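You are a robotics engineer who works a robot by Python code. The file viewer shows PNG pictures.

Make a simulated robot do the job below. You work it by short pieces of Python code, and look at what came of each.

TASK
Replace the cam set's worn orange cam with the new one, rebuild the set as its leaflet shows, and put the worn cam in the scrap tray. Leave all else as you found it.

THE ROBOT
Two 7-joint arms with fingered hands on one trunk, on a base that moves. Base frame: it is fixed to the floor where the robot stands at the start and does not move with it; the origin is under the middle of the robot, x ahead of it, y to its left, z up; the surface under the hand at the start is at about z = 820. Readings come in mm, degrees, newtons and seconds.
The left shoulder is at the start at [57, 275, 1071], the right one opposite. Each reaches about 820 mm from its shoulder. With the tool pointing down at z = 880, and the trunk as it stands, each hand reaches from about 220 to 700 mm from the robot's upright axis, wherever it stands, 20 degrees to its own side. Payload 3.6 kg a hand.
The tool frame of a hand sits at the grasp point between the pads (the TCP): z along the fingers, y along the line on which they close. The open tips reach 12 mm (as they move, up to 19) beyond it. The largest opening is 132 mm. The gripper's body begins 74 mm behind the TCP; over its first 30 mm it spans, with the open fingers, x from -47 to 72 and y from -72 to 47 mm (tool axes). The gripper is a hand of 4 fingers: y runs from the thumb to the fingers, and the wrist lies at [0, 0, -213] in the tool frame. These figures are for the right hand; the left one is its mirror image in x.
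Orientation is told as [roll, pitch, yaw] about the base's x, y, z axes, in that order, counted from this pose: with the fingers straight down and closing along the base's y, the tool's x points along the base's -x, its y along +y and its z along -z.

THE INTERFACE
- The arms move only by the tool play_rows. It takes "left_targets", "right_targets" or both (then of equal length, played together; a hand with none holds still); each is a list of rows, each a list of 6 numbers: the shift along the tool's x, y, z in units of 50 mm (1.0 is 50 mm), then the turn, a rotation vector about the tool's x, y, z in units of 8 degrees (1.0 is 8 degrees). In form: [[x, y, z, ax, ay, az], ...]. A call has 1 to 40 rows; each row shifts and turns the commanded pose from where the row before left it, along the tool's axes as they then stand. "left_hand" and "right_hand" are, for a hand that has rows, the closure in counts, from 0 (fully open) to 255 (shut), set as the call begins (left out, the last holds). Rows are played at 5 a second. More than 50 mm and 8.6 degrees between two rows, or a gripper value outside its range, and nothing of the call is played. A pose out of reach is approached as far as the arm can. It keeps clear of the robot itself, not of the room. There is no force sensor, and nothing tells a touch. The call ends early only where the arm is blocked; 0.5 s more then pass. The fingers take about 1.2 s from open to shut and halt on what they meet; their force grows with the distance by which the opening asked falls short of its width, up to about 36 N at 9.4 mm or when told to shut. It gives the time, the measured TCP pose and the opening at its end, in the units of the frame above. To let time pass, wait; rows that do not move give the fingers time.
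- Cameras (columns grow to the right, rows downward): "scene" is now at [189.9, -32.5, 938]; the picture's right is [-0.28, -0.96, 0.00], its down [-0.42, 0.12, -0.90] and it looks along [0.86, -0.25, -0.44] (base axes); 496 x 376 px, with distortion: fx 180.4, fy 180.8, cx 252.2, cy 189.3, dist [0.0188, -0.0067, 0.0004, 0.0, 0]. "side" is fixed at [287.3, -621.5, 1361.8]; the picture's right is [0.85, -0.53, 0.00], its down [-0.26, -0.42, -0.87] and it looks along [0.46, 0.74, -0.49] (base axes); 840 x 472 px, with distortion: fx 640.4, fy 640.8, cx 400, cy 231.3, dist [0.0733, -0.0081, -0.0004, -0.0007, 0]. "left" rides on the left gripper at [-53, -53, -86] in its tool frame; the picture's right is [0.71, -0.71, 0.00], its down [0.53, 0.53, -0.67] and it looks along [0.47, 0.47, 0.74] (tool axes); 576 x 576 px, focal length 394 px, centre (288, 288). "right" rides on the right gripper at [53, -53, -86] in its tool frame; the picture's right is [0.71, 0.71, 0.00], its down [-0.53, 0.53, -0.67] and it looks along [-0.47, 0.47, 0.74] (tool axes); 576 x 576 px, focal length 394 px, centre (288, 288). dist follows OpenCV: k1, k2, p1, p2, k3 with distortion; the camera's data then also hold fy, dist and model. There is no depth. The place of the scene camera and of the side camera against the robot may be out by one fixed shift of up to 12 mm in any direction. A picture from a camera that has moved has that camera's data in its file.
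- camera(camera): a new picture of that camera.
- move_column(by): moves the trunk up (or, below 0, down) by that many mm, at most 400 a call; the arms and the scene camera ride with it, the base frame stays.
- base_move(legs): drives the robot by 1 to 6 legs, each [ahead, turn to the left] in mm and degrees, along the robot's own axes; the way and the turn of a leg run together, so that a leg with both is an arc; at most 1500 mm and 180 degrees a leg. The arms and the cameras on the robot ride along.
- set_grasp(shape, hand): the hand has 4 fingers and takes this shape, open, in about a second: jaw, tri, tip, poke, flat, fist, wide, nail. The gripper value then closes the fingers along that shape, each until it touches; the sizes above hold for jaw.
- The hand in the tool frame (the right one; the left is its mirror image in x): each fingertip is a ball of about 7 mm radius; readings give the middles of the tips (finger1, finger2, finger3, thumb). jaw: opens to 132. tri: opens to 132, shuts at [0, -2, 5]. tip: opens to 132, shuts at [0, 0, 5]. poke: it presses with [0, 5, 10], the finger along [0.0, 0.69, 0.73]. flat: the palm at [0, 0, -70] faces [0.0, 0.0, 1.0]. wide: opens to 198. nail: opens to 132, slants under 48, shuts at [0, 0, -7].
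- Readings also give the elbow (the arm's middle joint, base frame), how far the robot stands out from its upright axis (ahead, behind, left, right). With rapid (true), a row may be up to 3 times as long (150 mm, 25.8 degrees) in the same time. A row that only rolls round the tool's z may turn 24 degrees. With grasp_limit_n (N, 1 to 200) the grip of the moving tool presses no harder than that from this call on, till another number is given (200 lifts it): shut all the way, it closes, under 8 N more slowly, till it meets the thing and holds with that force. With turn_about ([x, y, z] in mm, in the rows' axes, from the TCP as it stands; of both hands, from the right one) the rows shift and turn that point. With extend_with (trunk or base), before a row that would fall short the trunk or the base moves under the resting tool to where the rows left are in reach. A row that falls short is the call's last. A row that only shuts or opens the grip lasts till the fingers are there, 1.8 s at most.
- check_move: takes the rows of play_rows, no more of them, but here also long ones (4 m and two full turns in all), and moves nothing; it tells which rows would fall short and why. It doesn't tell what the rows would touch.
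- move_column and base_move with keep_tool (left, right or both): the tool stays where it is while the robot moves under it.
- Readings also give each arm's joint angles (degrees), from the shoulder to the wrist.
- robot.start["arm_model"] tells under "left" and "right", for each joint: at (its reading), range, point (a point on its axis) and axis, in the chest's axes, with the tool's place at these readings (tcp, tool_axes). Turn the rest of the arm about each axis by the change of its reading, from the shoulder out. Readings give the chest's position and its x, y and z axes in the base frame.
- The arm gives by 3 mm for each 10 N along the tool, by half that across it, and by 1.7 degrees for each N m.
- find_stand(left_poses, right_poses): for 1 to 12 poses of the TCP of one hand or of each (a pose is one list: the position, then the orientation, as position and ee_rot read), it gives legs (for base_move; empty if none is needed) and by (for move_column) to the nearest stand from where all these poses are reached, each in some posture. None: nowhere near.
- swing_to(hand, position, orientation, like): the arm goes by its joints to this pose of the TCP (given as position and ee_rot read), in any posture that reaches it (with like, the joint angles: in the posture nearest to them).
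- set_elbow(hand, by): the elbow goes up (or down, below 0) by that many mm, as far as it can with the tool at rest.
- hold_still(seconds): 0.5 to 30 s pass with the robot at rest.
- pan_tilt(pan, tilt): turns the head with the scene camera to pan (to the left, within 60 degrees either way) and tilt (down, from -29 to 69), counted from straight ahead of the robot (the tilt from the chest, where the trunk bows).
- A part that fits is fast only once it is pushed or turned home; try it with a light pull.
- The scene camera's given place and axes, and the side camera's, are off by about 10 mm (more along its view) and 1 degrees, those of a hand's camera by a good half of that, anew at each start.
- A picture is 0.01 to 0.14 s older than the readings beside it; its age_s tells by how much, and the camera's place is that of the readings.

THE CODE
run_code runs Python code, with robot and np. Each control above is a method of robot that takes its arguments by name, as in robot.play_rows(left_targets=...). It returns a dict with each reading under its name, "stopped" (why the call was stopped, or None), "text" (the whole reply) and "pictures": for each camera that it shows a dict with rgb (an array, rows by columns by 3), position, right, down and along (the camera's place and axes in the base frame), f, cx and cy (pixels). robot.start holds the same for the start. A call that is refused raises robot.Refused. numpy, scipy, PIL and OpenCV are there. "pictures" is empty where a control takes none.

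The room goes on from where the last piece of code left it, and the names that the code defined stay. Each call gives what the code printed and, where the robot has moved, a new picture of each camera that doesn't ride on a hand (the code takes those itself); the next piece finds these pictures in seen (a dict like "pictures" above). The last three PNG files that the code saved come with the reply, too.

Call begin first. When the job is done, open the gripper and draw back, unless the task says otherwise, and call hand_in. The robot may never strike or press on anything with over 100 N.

Request:
begin()

```text
The code runs in /workdir/runs/start0.
clock: 0.0
left_position: [469.9, 29.4, 1040.3]
left_ee_rot: [0.0, 0.1, 0.0]
left_finger_gap: 131.9
left_shape: jaw
left_fingertips: [[-73.4, -0.5, 5.5], [0.8, 72.7, 5.2], [73.0, -0.2, 5.0], [0.1, -72.9, 4.8]]
left_joint angles: [107.3, 28.7, -60.2, 74.5, -78.7, 108.1, -17.9]
left_elbow: [356.7, 277.1, 1160.2]
right_position: [469.3, -298.7, 1058.7]
right_ee_rot: [-0.1, 0.0, 0.1]
right_finger_gap: 131.9
right_shape: jaw
right_fingertips: [[72.2, -0.1, 4.2], [0.6, 72.1, 5.5], [-72.0, -1.1, 5.2], [0.0, -72.9, 4.9]]
right_joint angles: [93.4, 66.7, -51.5, 91.6, 104.2, -115.2, -39.3]
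right_elbow: [283.6, -476.9, 1143.9]
trunk travel left (down, up): [-325.0, 351.0]
robot x, y, heading: [4.3, -0.2, -0.1]
stands out: [550.0, 250.0, 354.0, 552.0]
chest position: [16.8, 0.4, 1048.2]
chest axes: [[0.9969, 0.0, -0.0789], [0.0, 1.0, 0.0], [0.0789, 0.0, 0.9969]]
head pan, tilt: [-16.2, 26.2]
at 0 s; pictures: scene, side
```

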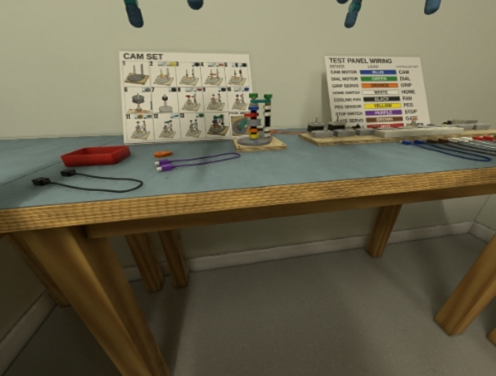

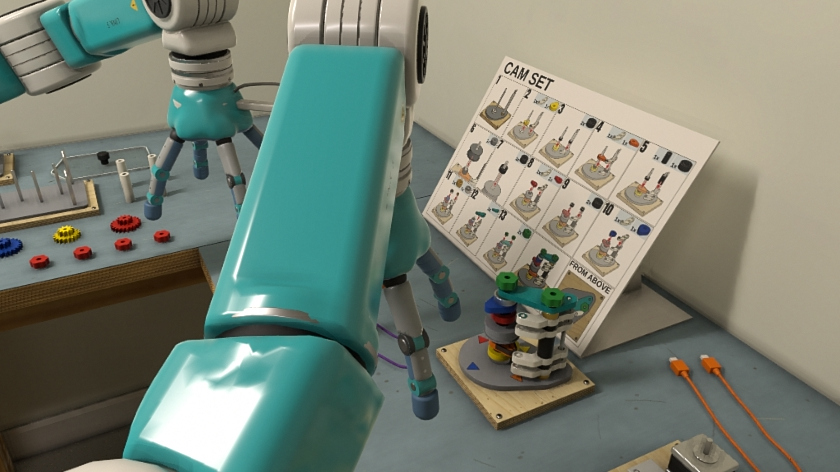

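```python
from PIL import Image
import cv2, json
def save(p,name,scale=1):
    im=Image.fromarray(p['rgb'] if isinstance(p,dict) else p)
    if scale!=1: im=im.resize((int(im.width*scale),int(im.height*scale)),Image.LANCZOS)
    im.save(name)
for k,v in robot.start.items():
    if k not in('pictures','text'): print(k,v)
r=robot.camera(camera='left'); print(r['text']); pl=r['pictures']['left']; save(pl,'l.png',1.5)
r=robot.camera(camera='right'); pr=r['pictures']['right']; save(pr,'r.png',1.5)
print({k:v for k,v in pr.items() if k!='rgb'})
save(robot.start['pictures']['scene'],'s.png',2.5)
```

```text
stopped None
clock 0.0
left_position [469.9, 29.4, 1040.3]
left_ee_rot [0.0, 0.1, 0.0]
left_finger_gap 131.9
left_shape jaw
left_fingertips [[-73.4, -0.5, 5.5], [0.8, 72.7, 5.2], [73.0, -0.2, 5.0], [0.1, -72.9, 4.8]]
left_joint angles [107.3, 28.7, -60.2, 74.5, -78.7, 108.1, -17.9]
left_elbow [356.7, 277.1, 1160.2]
right_position [469.3, -298.7, 1058.7]
right_ee_rot [-0.1, 0.0, 0.1]
right_finger_gap 131.9
right_shape jaw
right_fingertips [[72.2, -0.1, 4.2], [0.6, 72.1, 5.5], [-72.0, -1.1, 5.2], [0.0, -72.9, 4.9]]
right_joint angles [93.4, 66.7, -51.5, 91.6, 104.2, -115.2, -39.3]
right_elbow [283.6, -476.9, 1143.9]
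trunk travel left (down, up) [-325.0, 351.0]
robot x, y, heading [4.3, -0.2, -0.1]
stands out [550.0, 250.0, 354.0, 552.0]
chest position [16.8, 0.4, 1048.2]
chest axes [[0.9969, 0.0, -0.0789], [0.0, 1.0, 0.0], [0.0789, 0.0, 0.9969]]
head pan, tilt [-16.2, 26.2]
arm_model {'left': {'at': [107.28, 28.68, -60.22, 74.47, -78.66, 108.06, -17.92], 'range': [[-66.0, 170.0], [-23.0, 147.0], [-147.0, 147.0], [2.0, 144.0], [-164.0, 164.0], [-115.0, 115.0], [-172.0, 172.0]], 'point': [[18.8, 214.6, 1.4], [37.9, 274.9, 26.4], [125.5, 284.7, 58.0], [330.3, 279.3, 139.1], [381.1, 206.4, 177.2], [433.4, 29.2, 242.3], [437.7, 29.2, 187.5]], 'axis': [[0.0003, -0.9553, -0.2955], [-0.2979, -0.2822, 0.9119], [-0.9354, -0.1044, -0.3379], [0.3532, -0.2288, -0.9072], [-0.2672, 0.9046, -0.3322], [0.9485, 0.3078, 0.075], [-0.0789, 0.0001, 0.9969]], 'slides': [False, False, False, False, False, False, False], 'tcp': [450.2, 29.2, 30.1], 'tool_axes': [[-0.9969, -0.0001, -0.0789], [-0.0001, 1.0, -0.0001], [0.0789, -0.0001, -0.9969]]}, 'right': {'at': [93.41, 66.68, -51.49, 91.64, 104.24, -115.22, -39.3], 'range': [[-66.0, 170.0], [-23.0, 147.0], [-147.0, 147.0], [2.0, 144.0], [-164.0, 164.0], [-115.0, 115.0], [-172.0, 172.0]], 'point': [[18.8, -214.5, 1.4], [38.8, -276.3, 21.8], [99.5, -343.2, 46.4], [257.2, -479.5, 117.6], [326.1, -435.3, 169.0], [431.4, -298.2, 261.1], [435.8, -298.2, 206.3]], 'axis': [[-0.0003, -0.9553, 0.2955], [0.0606, -0.295, -0.9536], [0.6481, -0.715, 0.2624], [-0.52, -0.1638, 0.8383], [0.5376, 0.6999, 0.4702], [0.7713, -0.6336, 0.0613], [0.0792, 0.0, -0.9969]], 'slides': [False, False, False, False, False, False, False], 'tcp': [448.3, -298.2, 48.9], 'tool_axes': [[-0.9969, 0.0002, -0.0792], [0.0002, 1.0, 0.0], [0.0792, 0.0, -0.9969]]}}
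taken
{'position': array([ 416. , -350. , 1146.1]), 'right': array([-7.074e-01,  7.068e-01, -2.000e-04]), 'down': array([0.526 , 0.5267, 0.6676]), 'along': array([ 0.472 ,  0.4722, -0.7444]), 'f': 394.2, 'cx': 288.0, 'cy': 288.0, 'age_s': 0.027}
at 0 s; pictures: l.png, r.png, s.png
```

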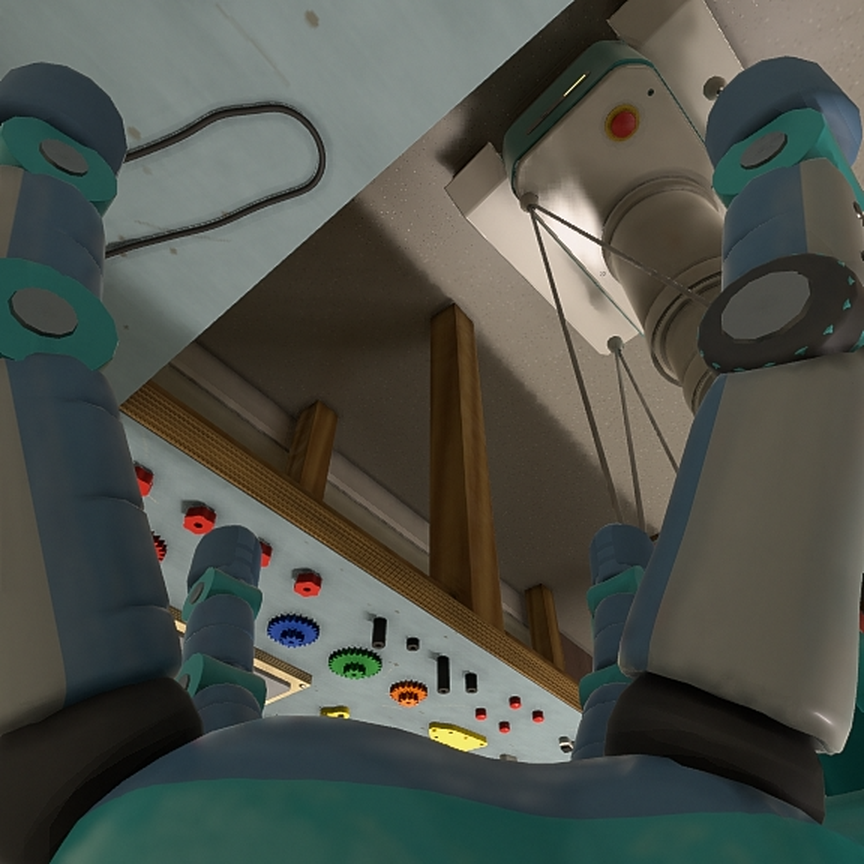

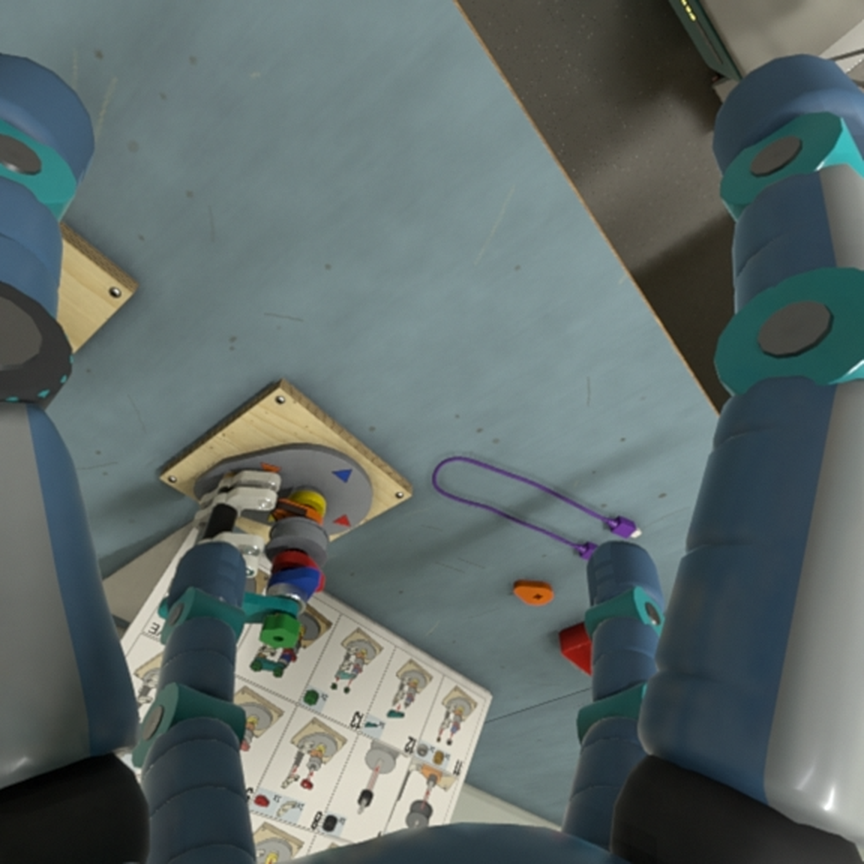

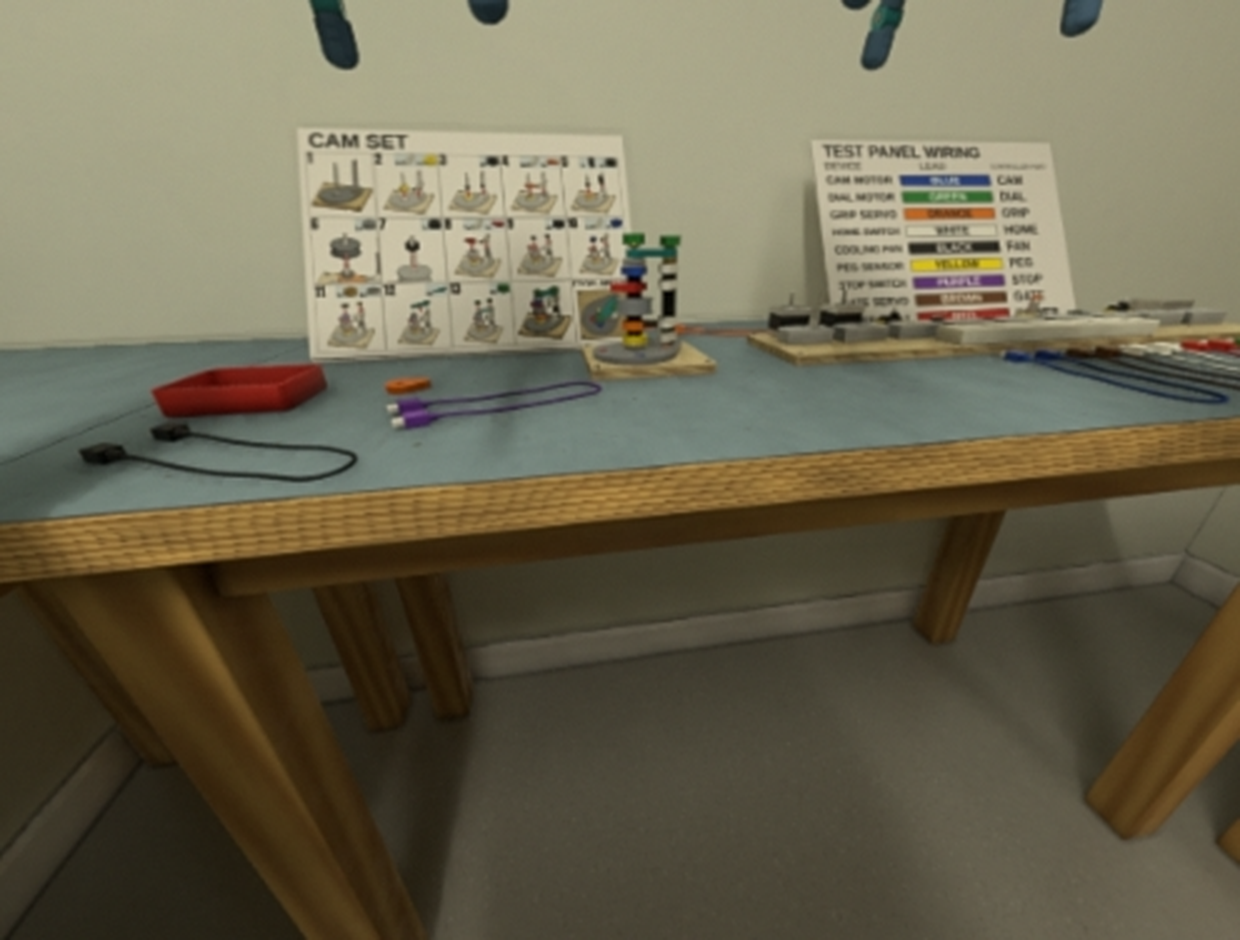

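```python
from scipy.spatial.transform import Rotation as Rot, Slerp
np.set_printoptions(precision=2,suppress=True,linewidth=160)
R0=np.diag([-1.,1,-1])
def rpy2R(rpy): return Rot.from_euler('xyz',rpy,degrees=True).as_matrix()@R0
def R2rpy(R): return Rot.from_matrix(R@R0).as_euler('xyz',degrees=True)
S={}
def upd(r):
    for k,v in r.items():
        if k not in ('pictures','text'): S[k]=v
    return r
upd(robot.start)
def pose(h): return np.array(S[h+'_position'],float), rpy2R(S[h+'_ee_rot'])
CMD={h:pose(h) for h in('left','right')}
def mkrows(p0,Ra,p1,Rb,step=40,astep=7.5,n=None):
    p0=np.array(p0,float);p1=np.array(p1,float)
    rv=Rot.from_matrix(Ra.T@Rb).as_rotvec()
    if n is None: n=max(1,int(np.ceil(np.linalg.norm(p1-p0)/step-1e-9)),int(np.ceil(np.degrees(np.linalg.norm(rv))/astep-1e-9)))
    rows=[];Rc=Ra.copy();dR=Rot.from_rotvec(rv/n).as_matrix()
    for i in range(n):
        rows.append([float(x) for x in list(Rc.T@(p1-p0)/n/50)+list(np.degrees(rv/n)/8)])
        Rc=Rc@dR
    return rows
CAMO={'right':(np.array([53.,-53,-86]),np.array([[.7071,.7071,0],[-.526,.526,-.668],[-.472,.472,.744]])),
      'left':(np.array([-53.,-53,-86]),np.array([[.7071,-.7071,0],[.526,.526,-.668],[.472,.472,.744]]))}
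def pic(h,name=None,scale=1.5):
    r=robot.camera(camera=h); upd(r); p=r['pictures'][h]
    if name: save(p,name,scale)
    return p
def ray(p,u,v):
    if 'dist' in p and p['dist'] is not None:
        K=np.array([[p['f'],0,p['cx']],[0,p.get('fy',p['f']),p['cy']],[0,0,1.]])
        x,y=cv2.undistortPoints(np.array([[[u,v]]],float),K,np.array(p['dist'],float))[0,0]
    else: x,y=(u-p['cx'])/p['f'],(v-p['cy'])/p['f']
    return np.array(p['along'])+x*np.array(p['right'])+y*np.array(p['down'])
def onz(p,u,v,z):
    d=ray(p,u,v);o=np.array(p['position']);return o+d*(z-o[2])/d[2]
def proj(p,X):
    X=np.atleast_2d(X)-np.array(p['position']);z=X@np.array(p['along'])
    x=X@np.array(p['right'])/z;y=X@np.array(p['down'])/z
    if 'dist' in p and p['dist'] is not None:
        k1,k2,p1,p2,k3=p['dist'];r2=x*x+y*y;g=1+k1*r2+k2*r2*r2+k3*r2**3
        x,y=x*g+2*p1*x*y+p2*(r2+2*x*x),y*g+p1*(r2+2*y*y)+2*p2*x*y
    return np.c_[p['cx']+p['f']*x,p['cy']+p.get('fy',p['f'])*y]
def tri(obs):
    A=np.zeros((3,3));b=np.zeros(3);L=[]
    for p,u,v in obs:
        d=ray(p,u,v);d/=np.linalg.norm(d);M=np.eye(3)-np.outer(d,d);A+=M;b+=M@p['position'];L.append((M,p['position']))
    X=np.linalg.solve(A,b);return X,[round(float(np.linalg.norm(M@(X-o))),2) for M,o in L]
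sc=robot.start['pictures']['scene'];sd=robot.start['pictures']['side']
print({k:v for k,v in sd.items() if k!='rgb'})
for n,uv in dict(baseC1=(281,381),c2=(411,494),c3=(161,472),newcam=(533,592),tray=(562,632),leafL=(492,696),edge1=(455,0),edge2=(720,415),panel=(137,287),purple=(435,480),purp2=(635,532)).items():
    print(n,onz(pr,uv[0]/1.5,uv[1]/1.5,820))
print('nut',tri([(pr,280/1.5,632/1.5),(sd,508,280),(sc,634/2.5,240/2.5)]))
print('leaf TL',tri([(sd,503,57),(sc,298/2.5,128/2.5)]))
print('leaf TR',tri([(sd,719,141),(sc,622/2.5,137/2.5)]))
print('leaf BL',tri([(sd,423,214),(sc,311/2.5,360/2.5),(pr,492/1.5,696/1.5)]))
for n,uv in dict(trayL=(160,415),trayR=(325,392),blk=(90,460),blk2=(355,460),e1=(0,522),e2=(1240,420)).items(): print(n,onz(sc,uv[0]/2.5,uv[1]/2.5,820))
for n,uv in dict(e1=(575,0),e2=(120,402),e3=(580,712)).items(): print(n,onz(pl,uv[0]/1.5,uv[1]/1.5,820))
```

```text
{'position': array([ 287.3, -621.5, 1361.8]), 'right': array([ 0.85, -0.53,  0.  ]), 'down': array([-0.26, -0.42, -0.87]), 'along': array([ 0.46,  0.74, -0.49]), 'f': 640.4, 'cx': 400.0, 'cy': 231.3, 'fy': 640.8, 'dist': array([ 0.07, -0.01, -0.  , -0.  ,  0.  ]), 'model': 'radial', 'age_s': 0.103}
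baseC1 [ 662.95 -249.85  820.  ]
c2 [ 683.05 -107.1   820.  ]
c3 [ 803.97 -264.23  820.  ]
newcam [701.44  75.39 820.  ]
tray [726.85 156.62 820.  ]
leafL [879.97 219.18 820.  ]
edge1 [ 431.93 -319.59  820.  ]
edge2 [463.97  -7.84 820.  ]
panel [ 665.94 -353.44  820.  ]
purple [ 657.48 -105.01  820.  ]
purp2 [580.25  65.1  820.  ]
nut (array([ 711.35, -182.77,  955.54]), [5.5, 5.91, 9.99])
leaf TL (array([ 997.03,  179.67, 1082.66]), [9.05, 9.05])
leaf TR (array([ 952.07, -238.09, 1085.76]), [6.77, 6.77])
leaf BL (array([861.9 , 201.15, 823.14]), [8.75, 13.58, 7.88])
trayL [622.95 227.49 820.  ]
trayR [660.34 123.28 820.  ]
blk [531.46 217.34 820.  ]
blk2 [485.77  60.62 820.  ]
e1 [453.91 206.56 820.  ]
e2 [ 378.18 -574.75  820.  ]
e1 [457.34 -44.95 820.  ]
e2 [493.01 299.56 820.  ]
e3 [-126.44  368.03  820.  ]
at 0 s; pictures: none, as the robot has not moved
```

```python
for n,uv,z in [('leg1',(452,303),0),('leg1b',(432,316),0),('leg2',(318,400),0),('leg3',(541,584),0),('base1',(447,185),150),('base2',(487,142),150),('base3',(615,12),150),('base4',(612,345),200)]: print(n,onz(pl,uv[0]/1.5,uv[1]/1.5,z))
for n,uv in dict(legR=(1130,838),legRB=(935,645),legLB=(452,718),legLB2=(385,730)).items(): print(n,onz(sc,uv[0]/2.5,uv[1]/2.5,0))
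def campose(h,C,T,roll=180):
    # tool pose for camera at C looking at T; roll=180: picture upside down (fingers below the view)
    a=np.array(T,float)-np.array(C,float);a/=np.linalg.norm(a)
    rt=np.cross(a,[0,0,1.]);rt/=np.linalg.norm(rt);dn=np.cross(a,rt)
    c,s=np.cos(np.radians(roll)),np.sin(np.radians(roll))
    rt,dn=c*rt+s*dn,-s*rt+c*dn
    o,M=CAMO[h]
    R=np.array([rt,dn,a]).T@M
    U,_,Vt=np.linalg.svd(R);R=U@Vt
    return np.array(C)-R@o,R
p,R=campose('left',[640,20,1090],[905,-15,953]);print(p,R2rpy(R),R[:,2])
rows=mkrows(*pose('left'),p,R)
print(robot.check_move(left_targets=rows)['text'])
```

```text
leg1 [ 36.62 398.08   0.  ]
leg1b [ 44.38 450.92   0.  ]
leg2 [ 75.26 813.9    0.  ]
leg3 [-936.5   916.01    0.  ]
base1 [262.17 199.59 150.  ]
base2 [265.24 110.86 150.  ]
base3 [ 266.23 -121.17  150.  ]
base4 [-151.82  173.04  200.  ]
legR [  366.07 -1008.47     0.  ]
legRB [  808.58 -1051.6      0.  ]
legLB [943.81 162.91   0.  ]
legLB2 [955.75 300.58   0.  ]
[ 739.88    6.81 1036.49] [  15.15   14.65 -140.57] [ 0.35 -0.05 -0.93]
left hand would fall short: row 10, 11, 12, 13, 14, 15, 16 (row 10: the arm would meet the robot's body; short by 7.0 mm and 4.0 degrees; no clear posture reaches the last pose from here; it does with the base 200.0 mm ahead and 0.0 to the left; with extend_with the robot looks for a place from which the rows are in reach)
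left fingertips at the last pose, as now bent (base frame): [[686.0, -39.0, 1015.0], [781.0, -51.0, 1052.0], [795.0, 51.0, 1052.0], [700.0, 64.0, 1015.0]]
at 0 s; pictures: scene, side
```

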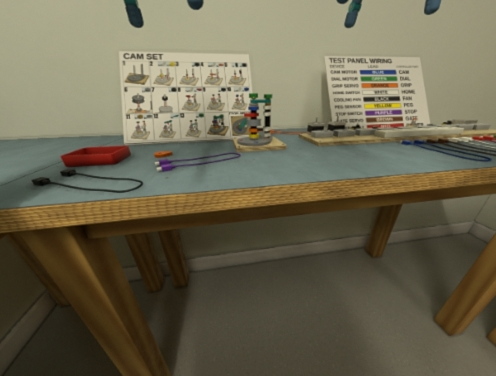

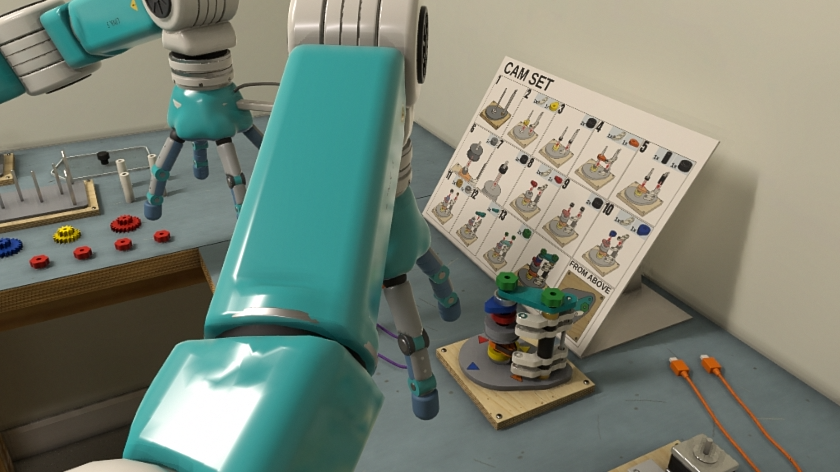

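```python
r=upd(robot.base_move(legs=[[0,-30],[205,0],[0,24]]));print(r['text'])
CMD={h:pose(h) for h in('left','right')}
```

```text
clock: 4.6
left_position: [644.9, -138.5, 1040.0]
left_ee_rot: [0.0, 0.1, -7.4]
left_finger_gap: 131.9
left_shape: jaw
left_fingertips: [[-73.4, -0.5, 5.5], [0.8, 72.7, 5.2], [73.0, -0.2, 5.0], [0.1, -72.9, 4.8]]
left_joint angles: [107.3, 28.6, -60.2, 74.4, -78.6, 108.1, -17.9]
left_elbow: [566.0, 126.5, 1159.1]
right_position: [602.7, -462.5, 1059.1]
right_ee_rot: [0.1, 0.1, -7.5]
right_finger_gap: 131.9
right_shape: jaw
right_fingertips: [[72.2, -0.1, 4.2], [0.6, 72.1, 5.5], [-72.0, -1.1, 5.2], [0.0, -72.9, 4.9]]
right_joint angles: [93.4, 66.6, -51.4, 91.5, 104.2, -115.4, -39.3]
right_elbow: [395.0, -618.6, 1144.5]
trunk travel left (down, up): [-325.0, 351.0]
robot x, y, heading: [175.1, -104.9, -7.9]
stands out: [551.0, 255.0, 354.0, 551.0]
chest position: [192.0, -107.7, 1047.0]
chest axes: [[0.9883, -0.1301, -0.0795], [0.1305, 0.9914, -0.0001], [0.0788, -0.0103, 0.9968]]
head pan, tilt: [-16.2, 26.2]
at 5 s; pictures: scene, side
```

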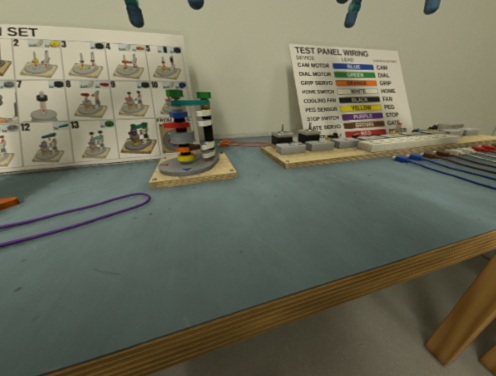

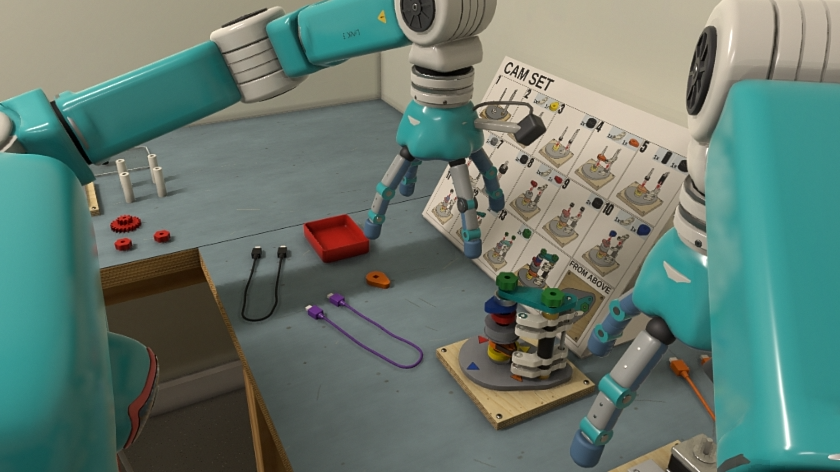

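```python
def play(h,rows,hand=None,**kw):
    a={h+'_targets':rows}
    if hand is not None: a[h+'_hand']=int(hand)
    r=upd(robot.play_rows(**a,**kw))
    if r.get('stopped'): print('STOPPED',r['stopped'])
    return r
def go(h,p=None,R=None,step=40,astep=7.5,hand=None,n=None,quiet=False,**kw):
    p0,Ra=CMD[h]
    p=p0 if p is None else np.array(p,float);R=Ra if R is None else R
    rows=mkrows(p0,Ra,p,R,step,astep,n)
    for i in range(0,len(rows),40):
        r=play(h,rows[i:i+40],hand,**kw)
        if r.get('stopped'): break
    pm,Rm=pose(h)
    e=pm-p;ea=np.degrees(Rot.from_matrix(Rm@R.T).as_rotvec())
    if r.get('stopped'): CMD[h]=(pm,Rm); print(r['text'][:400])
    else: CMD[h]=(p.copy(),R.copy())
    if not quiet: print(h,'at',pm,np.array(S[h+'_ee_rot']),'err',e,ea,'gap',S[h+'_finger_gap'])
    return r
def chk(h,p,R):
    t=robot.check_move(**{h+'_targets':mkrows(*CMD[h],p,R,step=49,astep=8.5)[:40]})['text'];print(t.split('\n')[0]);return t
p,R=campose('left',[640,0,1100],[905,-25,953])
chk('left',p,R)
r=upd(robot.set_grasp(shape='wide',hand='left'))
go('left',p,R)
P=pic('left');save(np.rot90(P['rgb'],2).copy(),'l.png',2)
print(S['left_joint angles'])
```

```text
every row is in reach
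left at [ 738.1   -9.1 1043.9] [  13.9   13.5 -138.6] err [-0.51  0.2   0.5 ] [-0.02 -0.1   0.14] gap 195.6
[106.5, 53.1, -70.2, 90.1, -87.7, 93.0, -162.3]
at 10 s; pictures: scene, side, l.png
```

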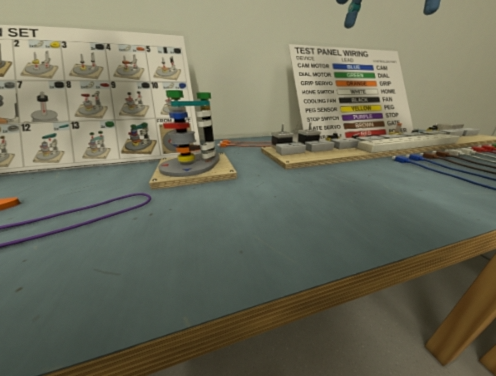

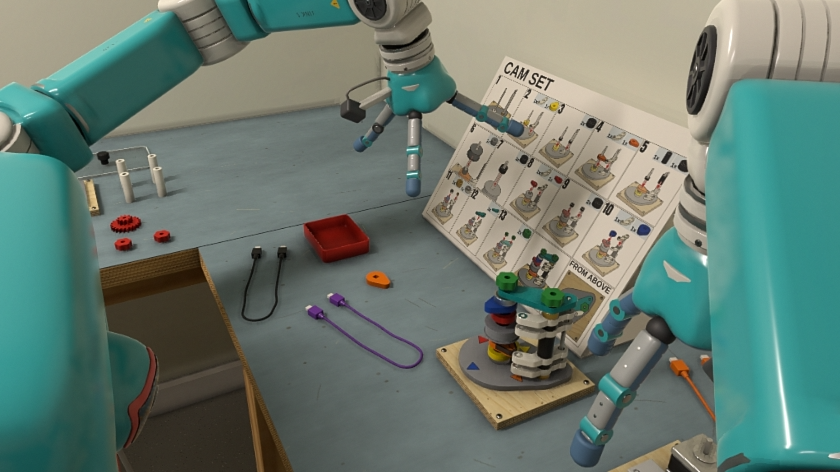

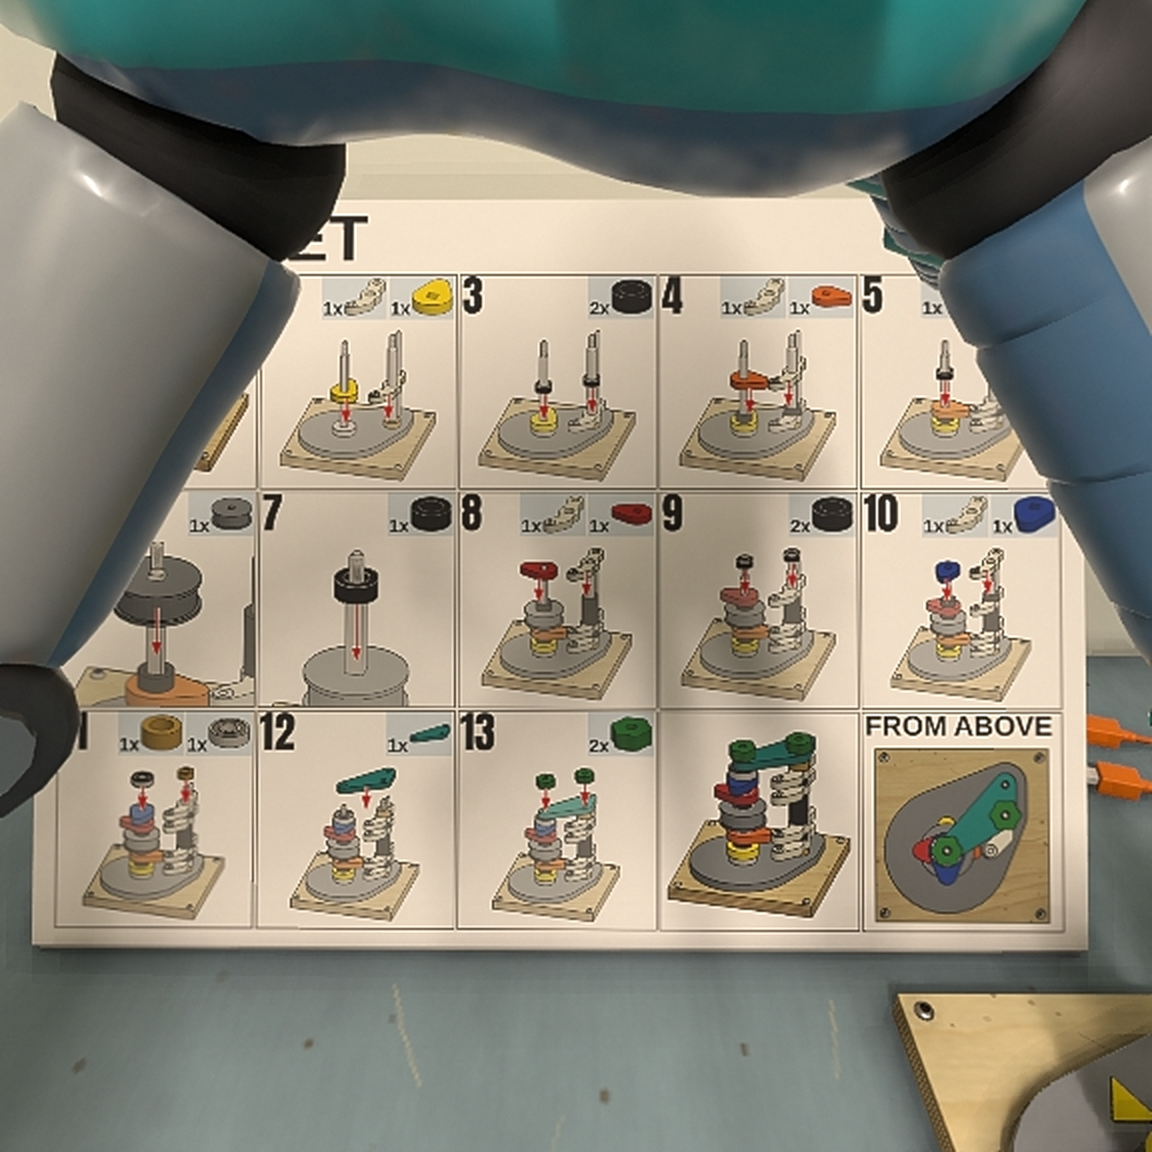

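```python
def unrot(x,y,s=2): return 575.5-x/s,575.5-y/s
BL=onz(P,*unrot(33,946),822);BR=onz(P,*unrot(1088,950),822);print(BL,BR,np.linalg.norm(BR-BL))
ex=(BR-BL)/np.linalg.norm(BR-BL)
print(tri([(P,*unrot(1088,950)),(sd,579,357)]),tri([(P,*unrot(33,946)),(sd,423,214)]))
# lean
h=np.cross([0,0,1.],ex);print(h)
for lean in(25,30,35):
    ey=h*np.sin(np.radians(lean))+np.array([0,0,1])*np.cos(np.radians(lean));nn=np.cross(ex,ey)
    def onp(uv):
        d=ray(P,*uv);o=P['position'];X=o+d*((BL-o)@nn)/(d@nn);return np.array([(X-BL)@ex,(X-BL)@ey])
    print(lean,[onp(unrot(*q)) for q in[(256,928),(261,274),(860,932),(856,274),(600,199)]])
```

```text
[860.54 194.98 822.  ] [ 820.13 -219.31  822.  ] 416.25210776021333
(array([ 812.58, -212.25,  828.74]), [2.71, 2.71]) (array([838.11, 176.44, 848.32]), [1.25, 1.25])
[ 1.  -0.1  0. ]
25 [array([88.69,  7.7 ]), array([ 97.14, 259.95]), array([326.63,   6.97]), array([318.87, 259.77]), array([223.61, 286.99])]
30 [array([88.41,  7.38]), array([ 87.89, 268.16]), array([326.84,   6.68]), array([326.86, 267.97]), array([224.26, 298.47])]
35 [array([88.16,  7.15]), array([ 77.96, 279.1 ]), array([327.04,   6.47]), array([335.44, 278.88]), array([224.98, 313.39])]
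at 10 s; pictures: none, as the robot has not moved
```

```python
lean=30;ey=h*np.sin(np.radians(lean))+np.array([0,0,1])*np.cos(np.radians(lean));nn=np.cross(ex,ey);print(nn)
LEX,LEY,LN=ex.copy(),ey.copy(),nn.copy()
def rect(p,x0,x1,y0,y1,s=6):
    xs=np.arange(x0,x1,1/s);ys=np.arange(y1,y0,-1/s)
    X,Y=np.meshgrid(xs,ys);W=BL+X.reshape(-1,1)*LEX+Y.reshape(-1,1)*LEY
    uv=proj(p,W).reshape(*X.shape,2).astype(np.float32)
    return cv2.remap(p['rgb'],uv[...,0],uv[...,1],cv2.INTER_CUBIC)
LP=[]
for i,(x,y) in enumerate([(90,190),(210,190),(325,200)]):
    T=BL+x*LEX+y*LEY;C=T+195*LN
    p,R=campose('left',C,T)
    tips=np.array([[112,0,-5],[-112,0,-5],[0,112,-5],[0,-112,-5]])@R.T+p
    print(tips,(tips-BL)@LN)
    t=chk('left',p,R)
    if 'every row' in t:
        go('left',p,R);P=pic('left');LP.append(P);save(rect(P,x-95,x+95,y-105,y+85),f'lf{i}.png')
```

```text
[-0.86  0.08  0.5 ]
[[ 956.84  174.73 1054.91]
 [ 791.61   31.7  1005.73]
 [ 941.46   17.08 1054.91]
 [ 806.99  189.34 1005.73]] [ 31.75 137.56  31.75 137.56]
left hand would fall short: row 2, 3, 4 (row 2: joint 7 at its end (1 is at the shoulder); short by 31.0 mm and 0.0 degrees; another posture of the arm reaches the last pose; with extend_with the robot looks for a place from which the rows are in reach)
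[[ 945.19   55.29 1054.91]
 [ 779.96  -87.73 1005.73]
 [ 929.81 -102.35 1054.91]
 [ 795.34   69.91 1005.73]] [ 31.75 137.56  31.75 137.56]
left hand would fall short: row 2, 3 (row 2: joint 7 at its end (1 is at the shoulder); short by 29.0 mm and 0.0 degrees; another posture of the arm reaches the last pose; with extend_with the robot looks for a place from which the rows are in reach)
[[ 939.    -59.65 1063.57]
 [ 773.77 -202.67 1014.39]
 [ 923.62 -217.29 1063.57]
 [ 789.15  -45.03 1014.39]] [ 31.75 137.56  31.75 137.56]
left hand would fall short: row 3, 4 (row 3: joint 7 at its end (1 is at the shoulder); short by 41.0 mm and 0.0 degrees; no clear posture reaches the last pose from here; it does with the base 100.0 mm ahead and 0.0 to the left; it does with the tool turned by [-3.0, -30.0, 0.0] degrees about the base axes; with extend_with the robot looks for a place from which the rows are in reach)
at 10 s; pictures: scene, side
```

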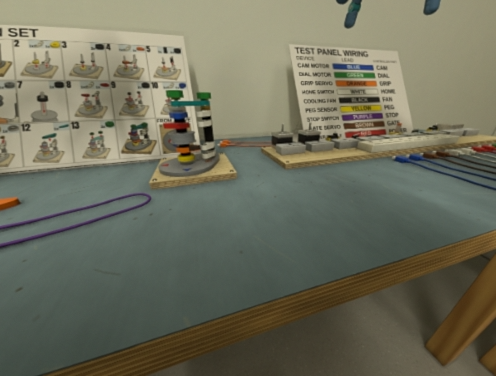

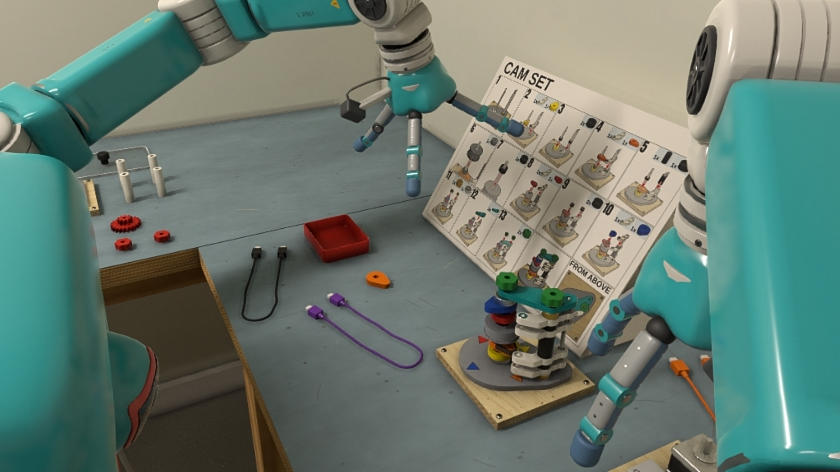

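```python
AM=robot.start['arm_model']
def fk(h,q,full=False):
    m=AM[h];Rr=np.eye(3);t=np.zeros(3);pts=[]
    for i in range(7):
        a=np.array(m['axis'][i]);a/=np.linalg.norm(a);pt=np.array(m['point'][i])
        pts.append(Rr@pt+t)
        Ri=Rot.from_rotvec(a*np.radians(q[i]-m['at'][i])).as_matrix()
        t=t+Rr@(pt-Ri@pt);Rr=Rr@Ri
    C=np.array(S['chest axes']).T;c=np.array(S['chest position'])
    p=C@(Rr@np.array(m['tcp'])+t)+c;R=C@Rr@np.array(m['tool_axes']).T
    return (p,R,[C@x+c for x in pts]) if full else (p,R)
for hh in('left','right'):
    p,R=fk(hh,S[hh+'_joint angles']);print(p,R2rpy(R),pose(hh)[0],S[hh+'_ee_rot'])
def tipsw(p,R): return np.array([[112,0,-5],[-112,0,-5],[0,112,-5],[0,-112,-5]])@R.T+p
for (x,y) in [(90,190),(210,190),(325,200)]:
  for roll in(150,210):
    T=BL+x*LEX+y*LEY;C=T+200*LN
    p,R=campose('left',C,T,roll);print(x,roll,p,R2rpy(R),((tipsw(p,R)-BL)@LN).min(),tipsw(p,R)[:,2].min());chk('left',p,R)
```

```text
[ 736.77   -6.98 1046.11] [  13.9    13.59 -138.64] [ 738.1   -9.1 1043.9] [13.9, 13.5, -138.6]
[ 600.37 -460.79 1061.18] [ 0.04 -0.02 -7.45] [ 602.3 -462.4 1059.3] [0.1, 0.1, -7.5]
90 150 [ 871.49  102.64 1028.26] [  28.02   -8.49 -123.3 ] 36.753263977161936 980.582061686901
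left hand would fall short: row 3, 4 (row 3: joint 7 at its end (1 is at the shoulder); short by 15.0 mm and 3.0 degrees; another posture of the arm reaches the last pose; with extend_with the robot looks for a place from which the rows are in reach)
90 210 [ 871.65  104.3  1028.26] [  -9.6    27.69 -162.34] 36.75326397716201 980.5820616869009
left hand would fall short: row 1, 2, 3, 4 (row 1: joint 7 at its end (1 is at the shoulder); short by 7.0 mm and 1.0 degrees; another posture of the arm reaches the last pose; with extend_with the robot looks for a place from which the rows are in reach)
210 150 [ 859.84  -16.79 1028.26] [  28.02   -8.49 -123.3 ] 36.753263977161865 980.582061686901
every row is in reach
210 210 [ 860.    -15.13 1028.26] [  -9.6    27.69 -162.34] 36.753263977161936 980.5820616869009
left hand would fall short: row 2, 3, 4 (row 2: joint 7 at its end (1 is at the shoulder); short by 31.0 mm and 8.0 degrees; another posture of the arm reaches the last pose; with extend_with the robot looks for a place from which the rows are in reach)
325 150 [ 853.65 -131.73 1036.92] [  28.02   -8.49 -123.3 ] 36.753263977161964 989.2423157247455
every row is in reach
325 210 [ 853.81 -130.07 1036.92] [  -9.6    27.69 -162.34] 36.753263977162035 989.2423157247454
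left hand would fall short: row 2, 3, 4 (row 2: joint 7 at its end (1 is at the shoulder); short by 36.0 mm and 7.0 degrees; no clear posture reaches the last pose from here; it does with the base 100.0 mm ahead and 0.0 to the left; it does with the tool turned by [-10.0, -25.0, -13.0] degrees about the base axes; with extend_with the robot looks for a place from which the rows are in reach)
at 10 s; pictures: scene, side
```

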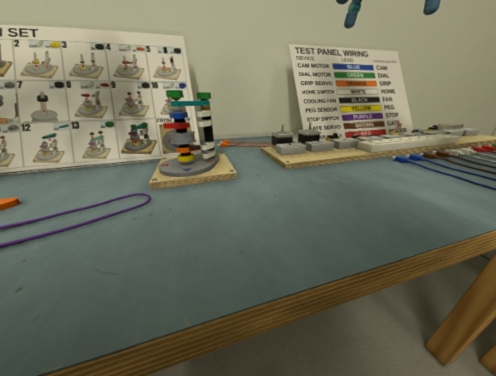

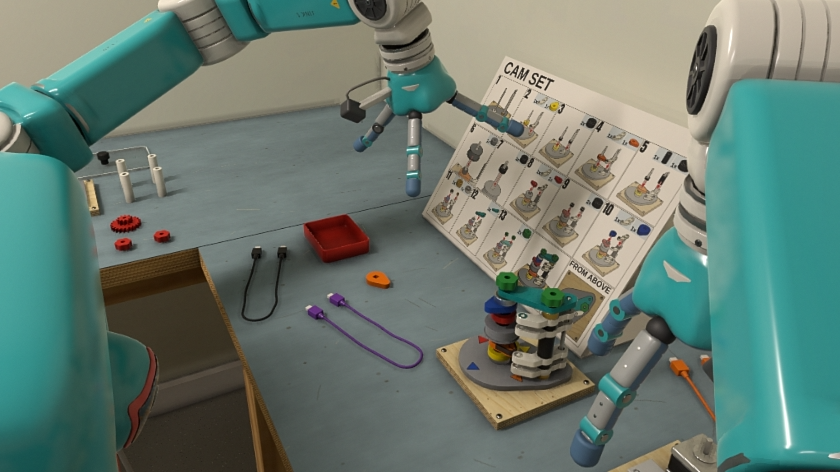

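```python
LP=[]
for i,(x,y,roll) in enumerate([(210,200,150),(325,222,155),(100,200,135)]):
    T=BL+x*LEX+y*LEY;C=T+203*LN
    p,R=campose('left',C,T,roll)
    print(tipsw(p,R).round(),((tipsw(p,R)-BL)@LN).min())
    t=chk('left',p,R)
    if 'every row' in t:
        go('left',p,R);P=pic('left');LP.append(P);save(rect(P,x-100,x+100,85,275),f'lf{i}.png')
```

```text
[[ 921.   77. 1026.]
 [ 800. -108. 1059.]
 [ 948.  -63. 1095.]
 [ 774.   33.  991.]] 39.75326397716195
every row is in reach
left at [ 862.6  -17.7 1038.4] [  28.    -8.6 -123.5] err [ 0.37 -0.68 -0.02] [-0.08  0.08 -0.21] gap 195.6
[[ 925.  -40. 1053.]
 [ 796. -222. 1071.]
 [ 945. -186. 1111.]
 [ 776.  -76. 1013.]] 39.75326397716195
left hand would fall short: row 3 (row 3: joint 7 at its end (1 is at the shoulder); short by 18.0 mm and 1.0 degrees; another posture of the arm reaches the last pose; with extend_with the robot looks for a place from which the rows are in reach)
[[ 919.  188. 1004.]
 [ 823.    1. 1081.]
 [ 964.   71. 1101.]
 [ 778.  118.  984.]] 39.75326397716181
every row is in reach
left at [ 871.8   90.6 1039.5] [  33.9  -20.3 -117.5] err [-1.21 -1.5   0.85] [-0.13 -0.25 -0.24] gap 195.6
at 13 s; pictures: scene, side, lf0.png, lf2.png
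```

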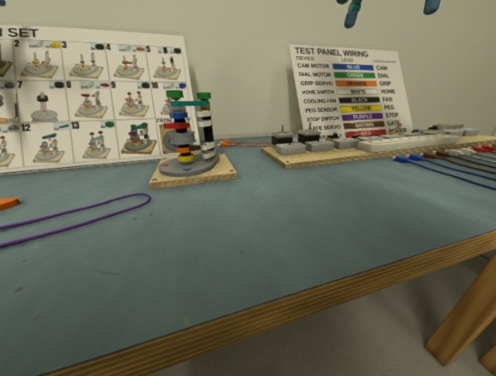

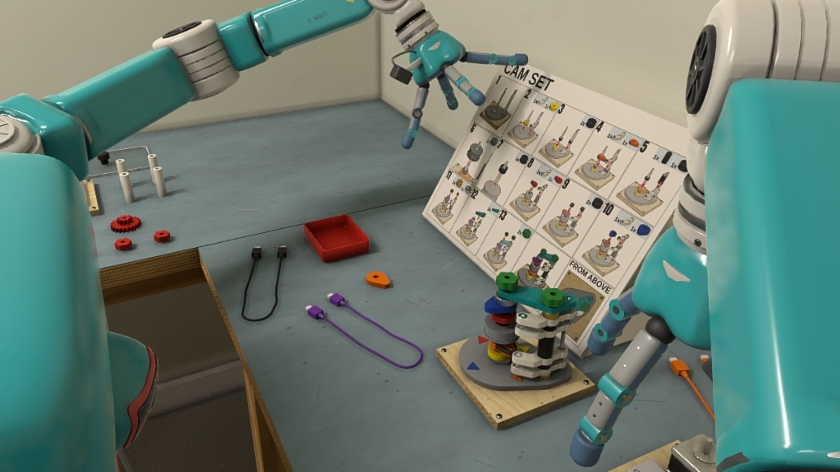

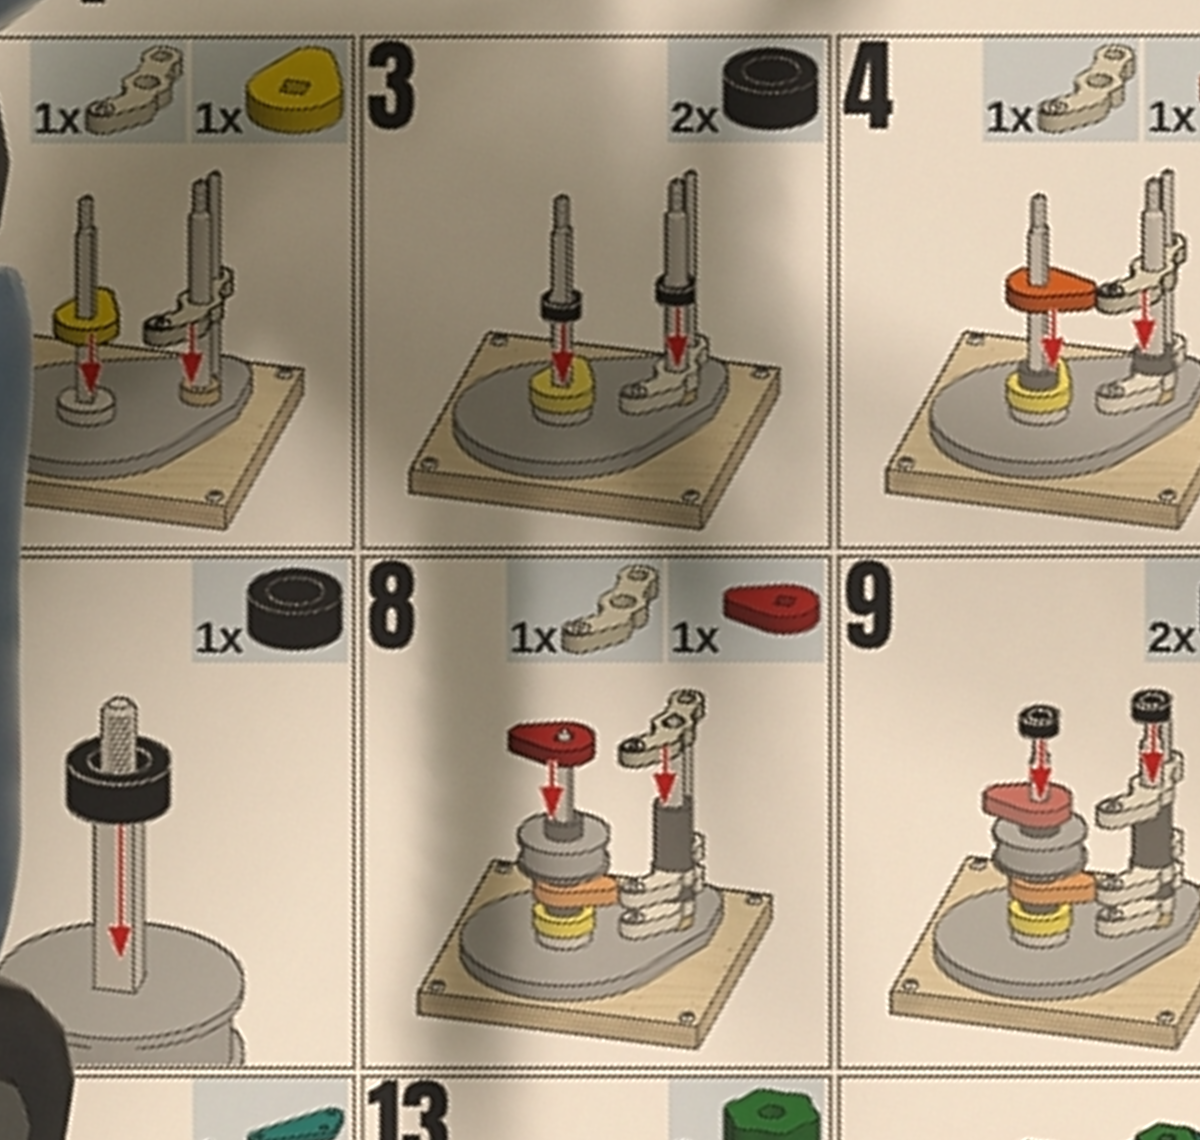

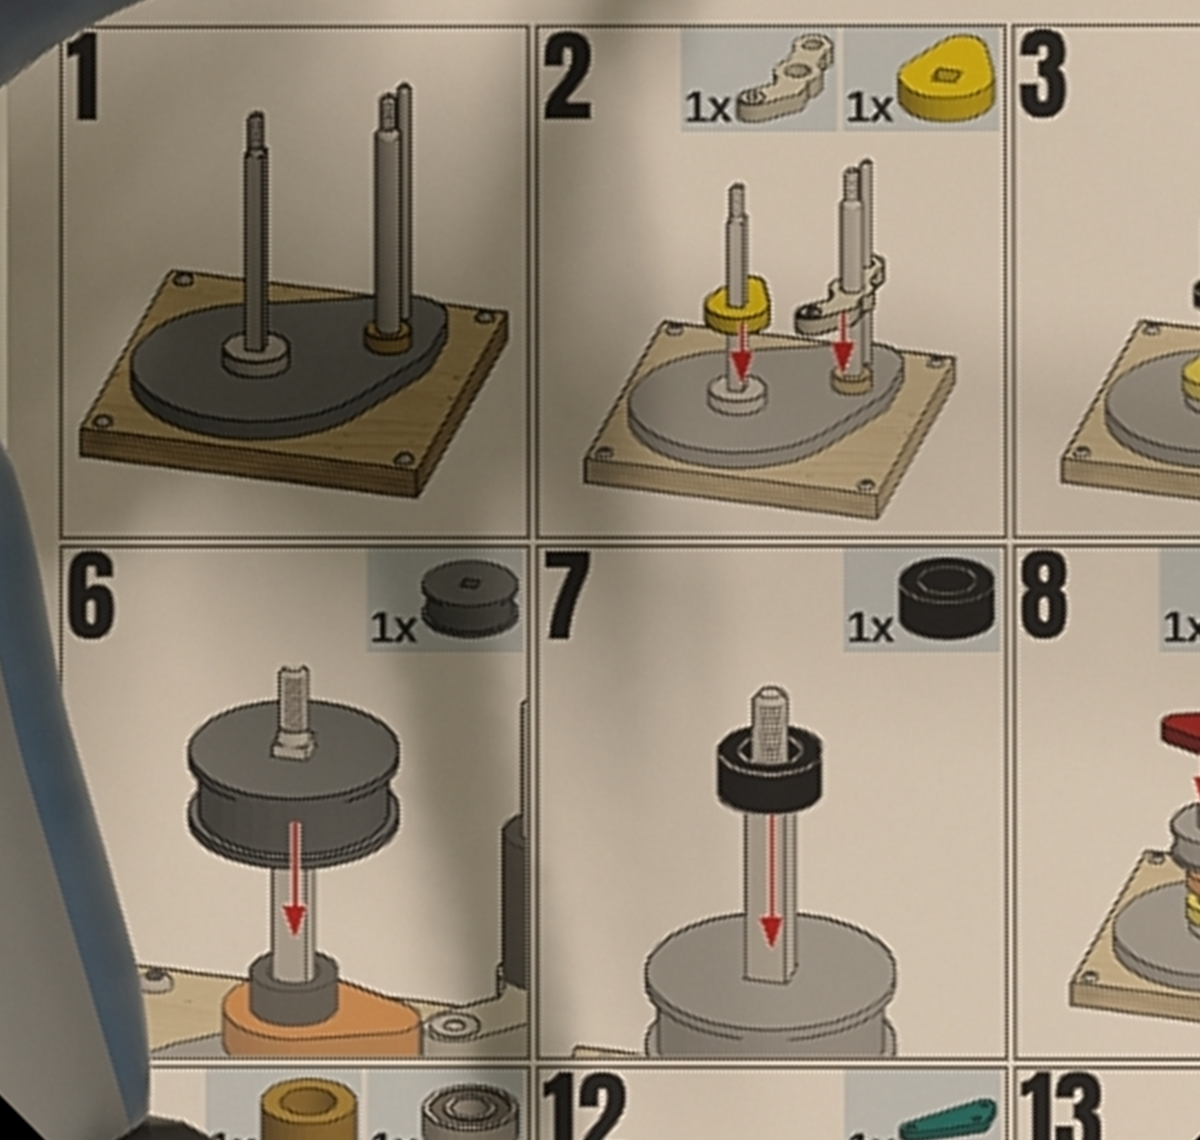

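```python
def leafview(x,y,roll,d,name,box,up=0,side=0):
    T=BL+x*LEX+y*LEY;dirn=LN+up*LEY+side*LEX;dirn/=np.linalg.norm(dirn);C=T+d*dirn
    p,R=campose('left',C,T,roll)
    tp=tipsw(p,R);print(tp.round(),((tp-BL)@LN).min())
    t=chk('left',p,R)
    if 'every row' in t and ((tp-BL)@LN).min()>25:
        go('left',p,R);P=pic('left');LP.append(P);save(rect(P,*box),name)
leafview(325,222,148,210,'lf0.png',(235,420,85,275))
leafview(200,200,150,220,'lf1.png',(235,420,85,275))
leafview(130,75,150,205,'lf1.png',(5,255,0,110))
```

```text
[[ 914.  -37. 1046.]
 [ 795. -223. 1085.]
 [ 942. -175. 1118.]
 [ 766.  -85. 1012.]] 46.75326397716199
every row is in reach
left at [ 856.1 -132.5 1064.8] [  28.6  -10.  -122.5] err [ 0.11 -0.49  3.8 ] [ 0.15  0.17 -0.11] gap 195.6
[[ 908.   89. 1035.]
 [ 786.  -96. 1068.]
 [ 934.  -52. 1103.]
 [ 760.   44.  999.]] 56.753263977161794
every row is in reach
left at [ 847.3   -6.1 1049.2] [  28.2   -8.8 -123.2] err [-1.25 -0.46  2.28] [-0.35  0.02  0.12] gap 195.6
[[865. 163. 919.]
 [744. -22. 952.]
 [891.  23. 988.]
 [718. 118. 883.]] 41.753263977162
every row is in reach
left at [804.8  69.5 934.9] [  28.2   -8.8 -123.2] err [-1.27  0.67  3.73] [-0.35  0.02  0.12] gap 195.6
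at 18 s; pictures: scene, side, lf0.png, lf1.png
```

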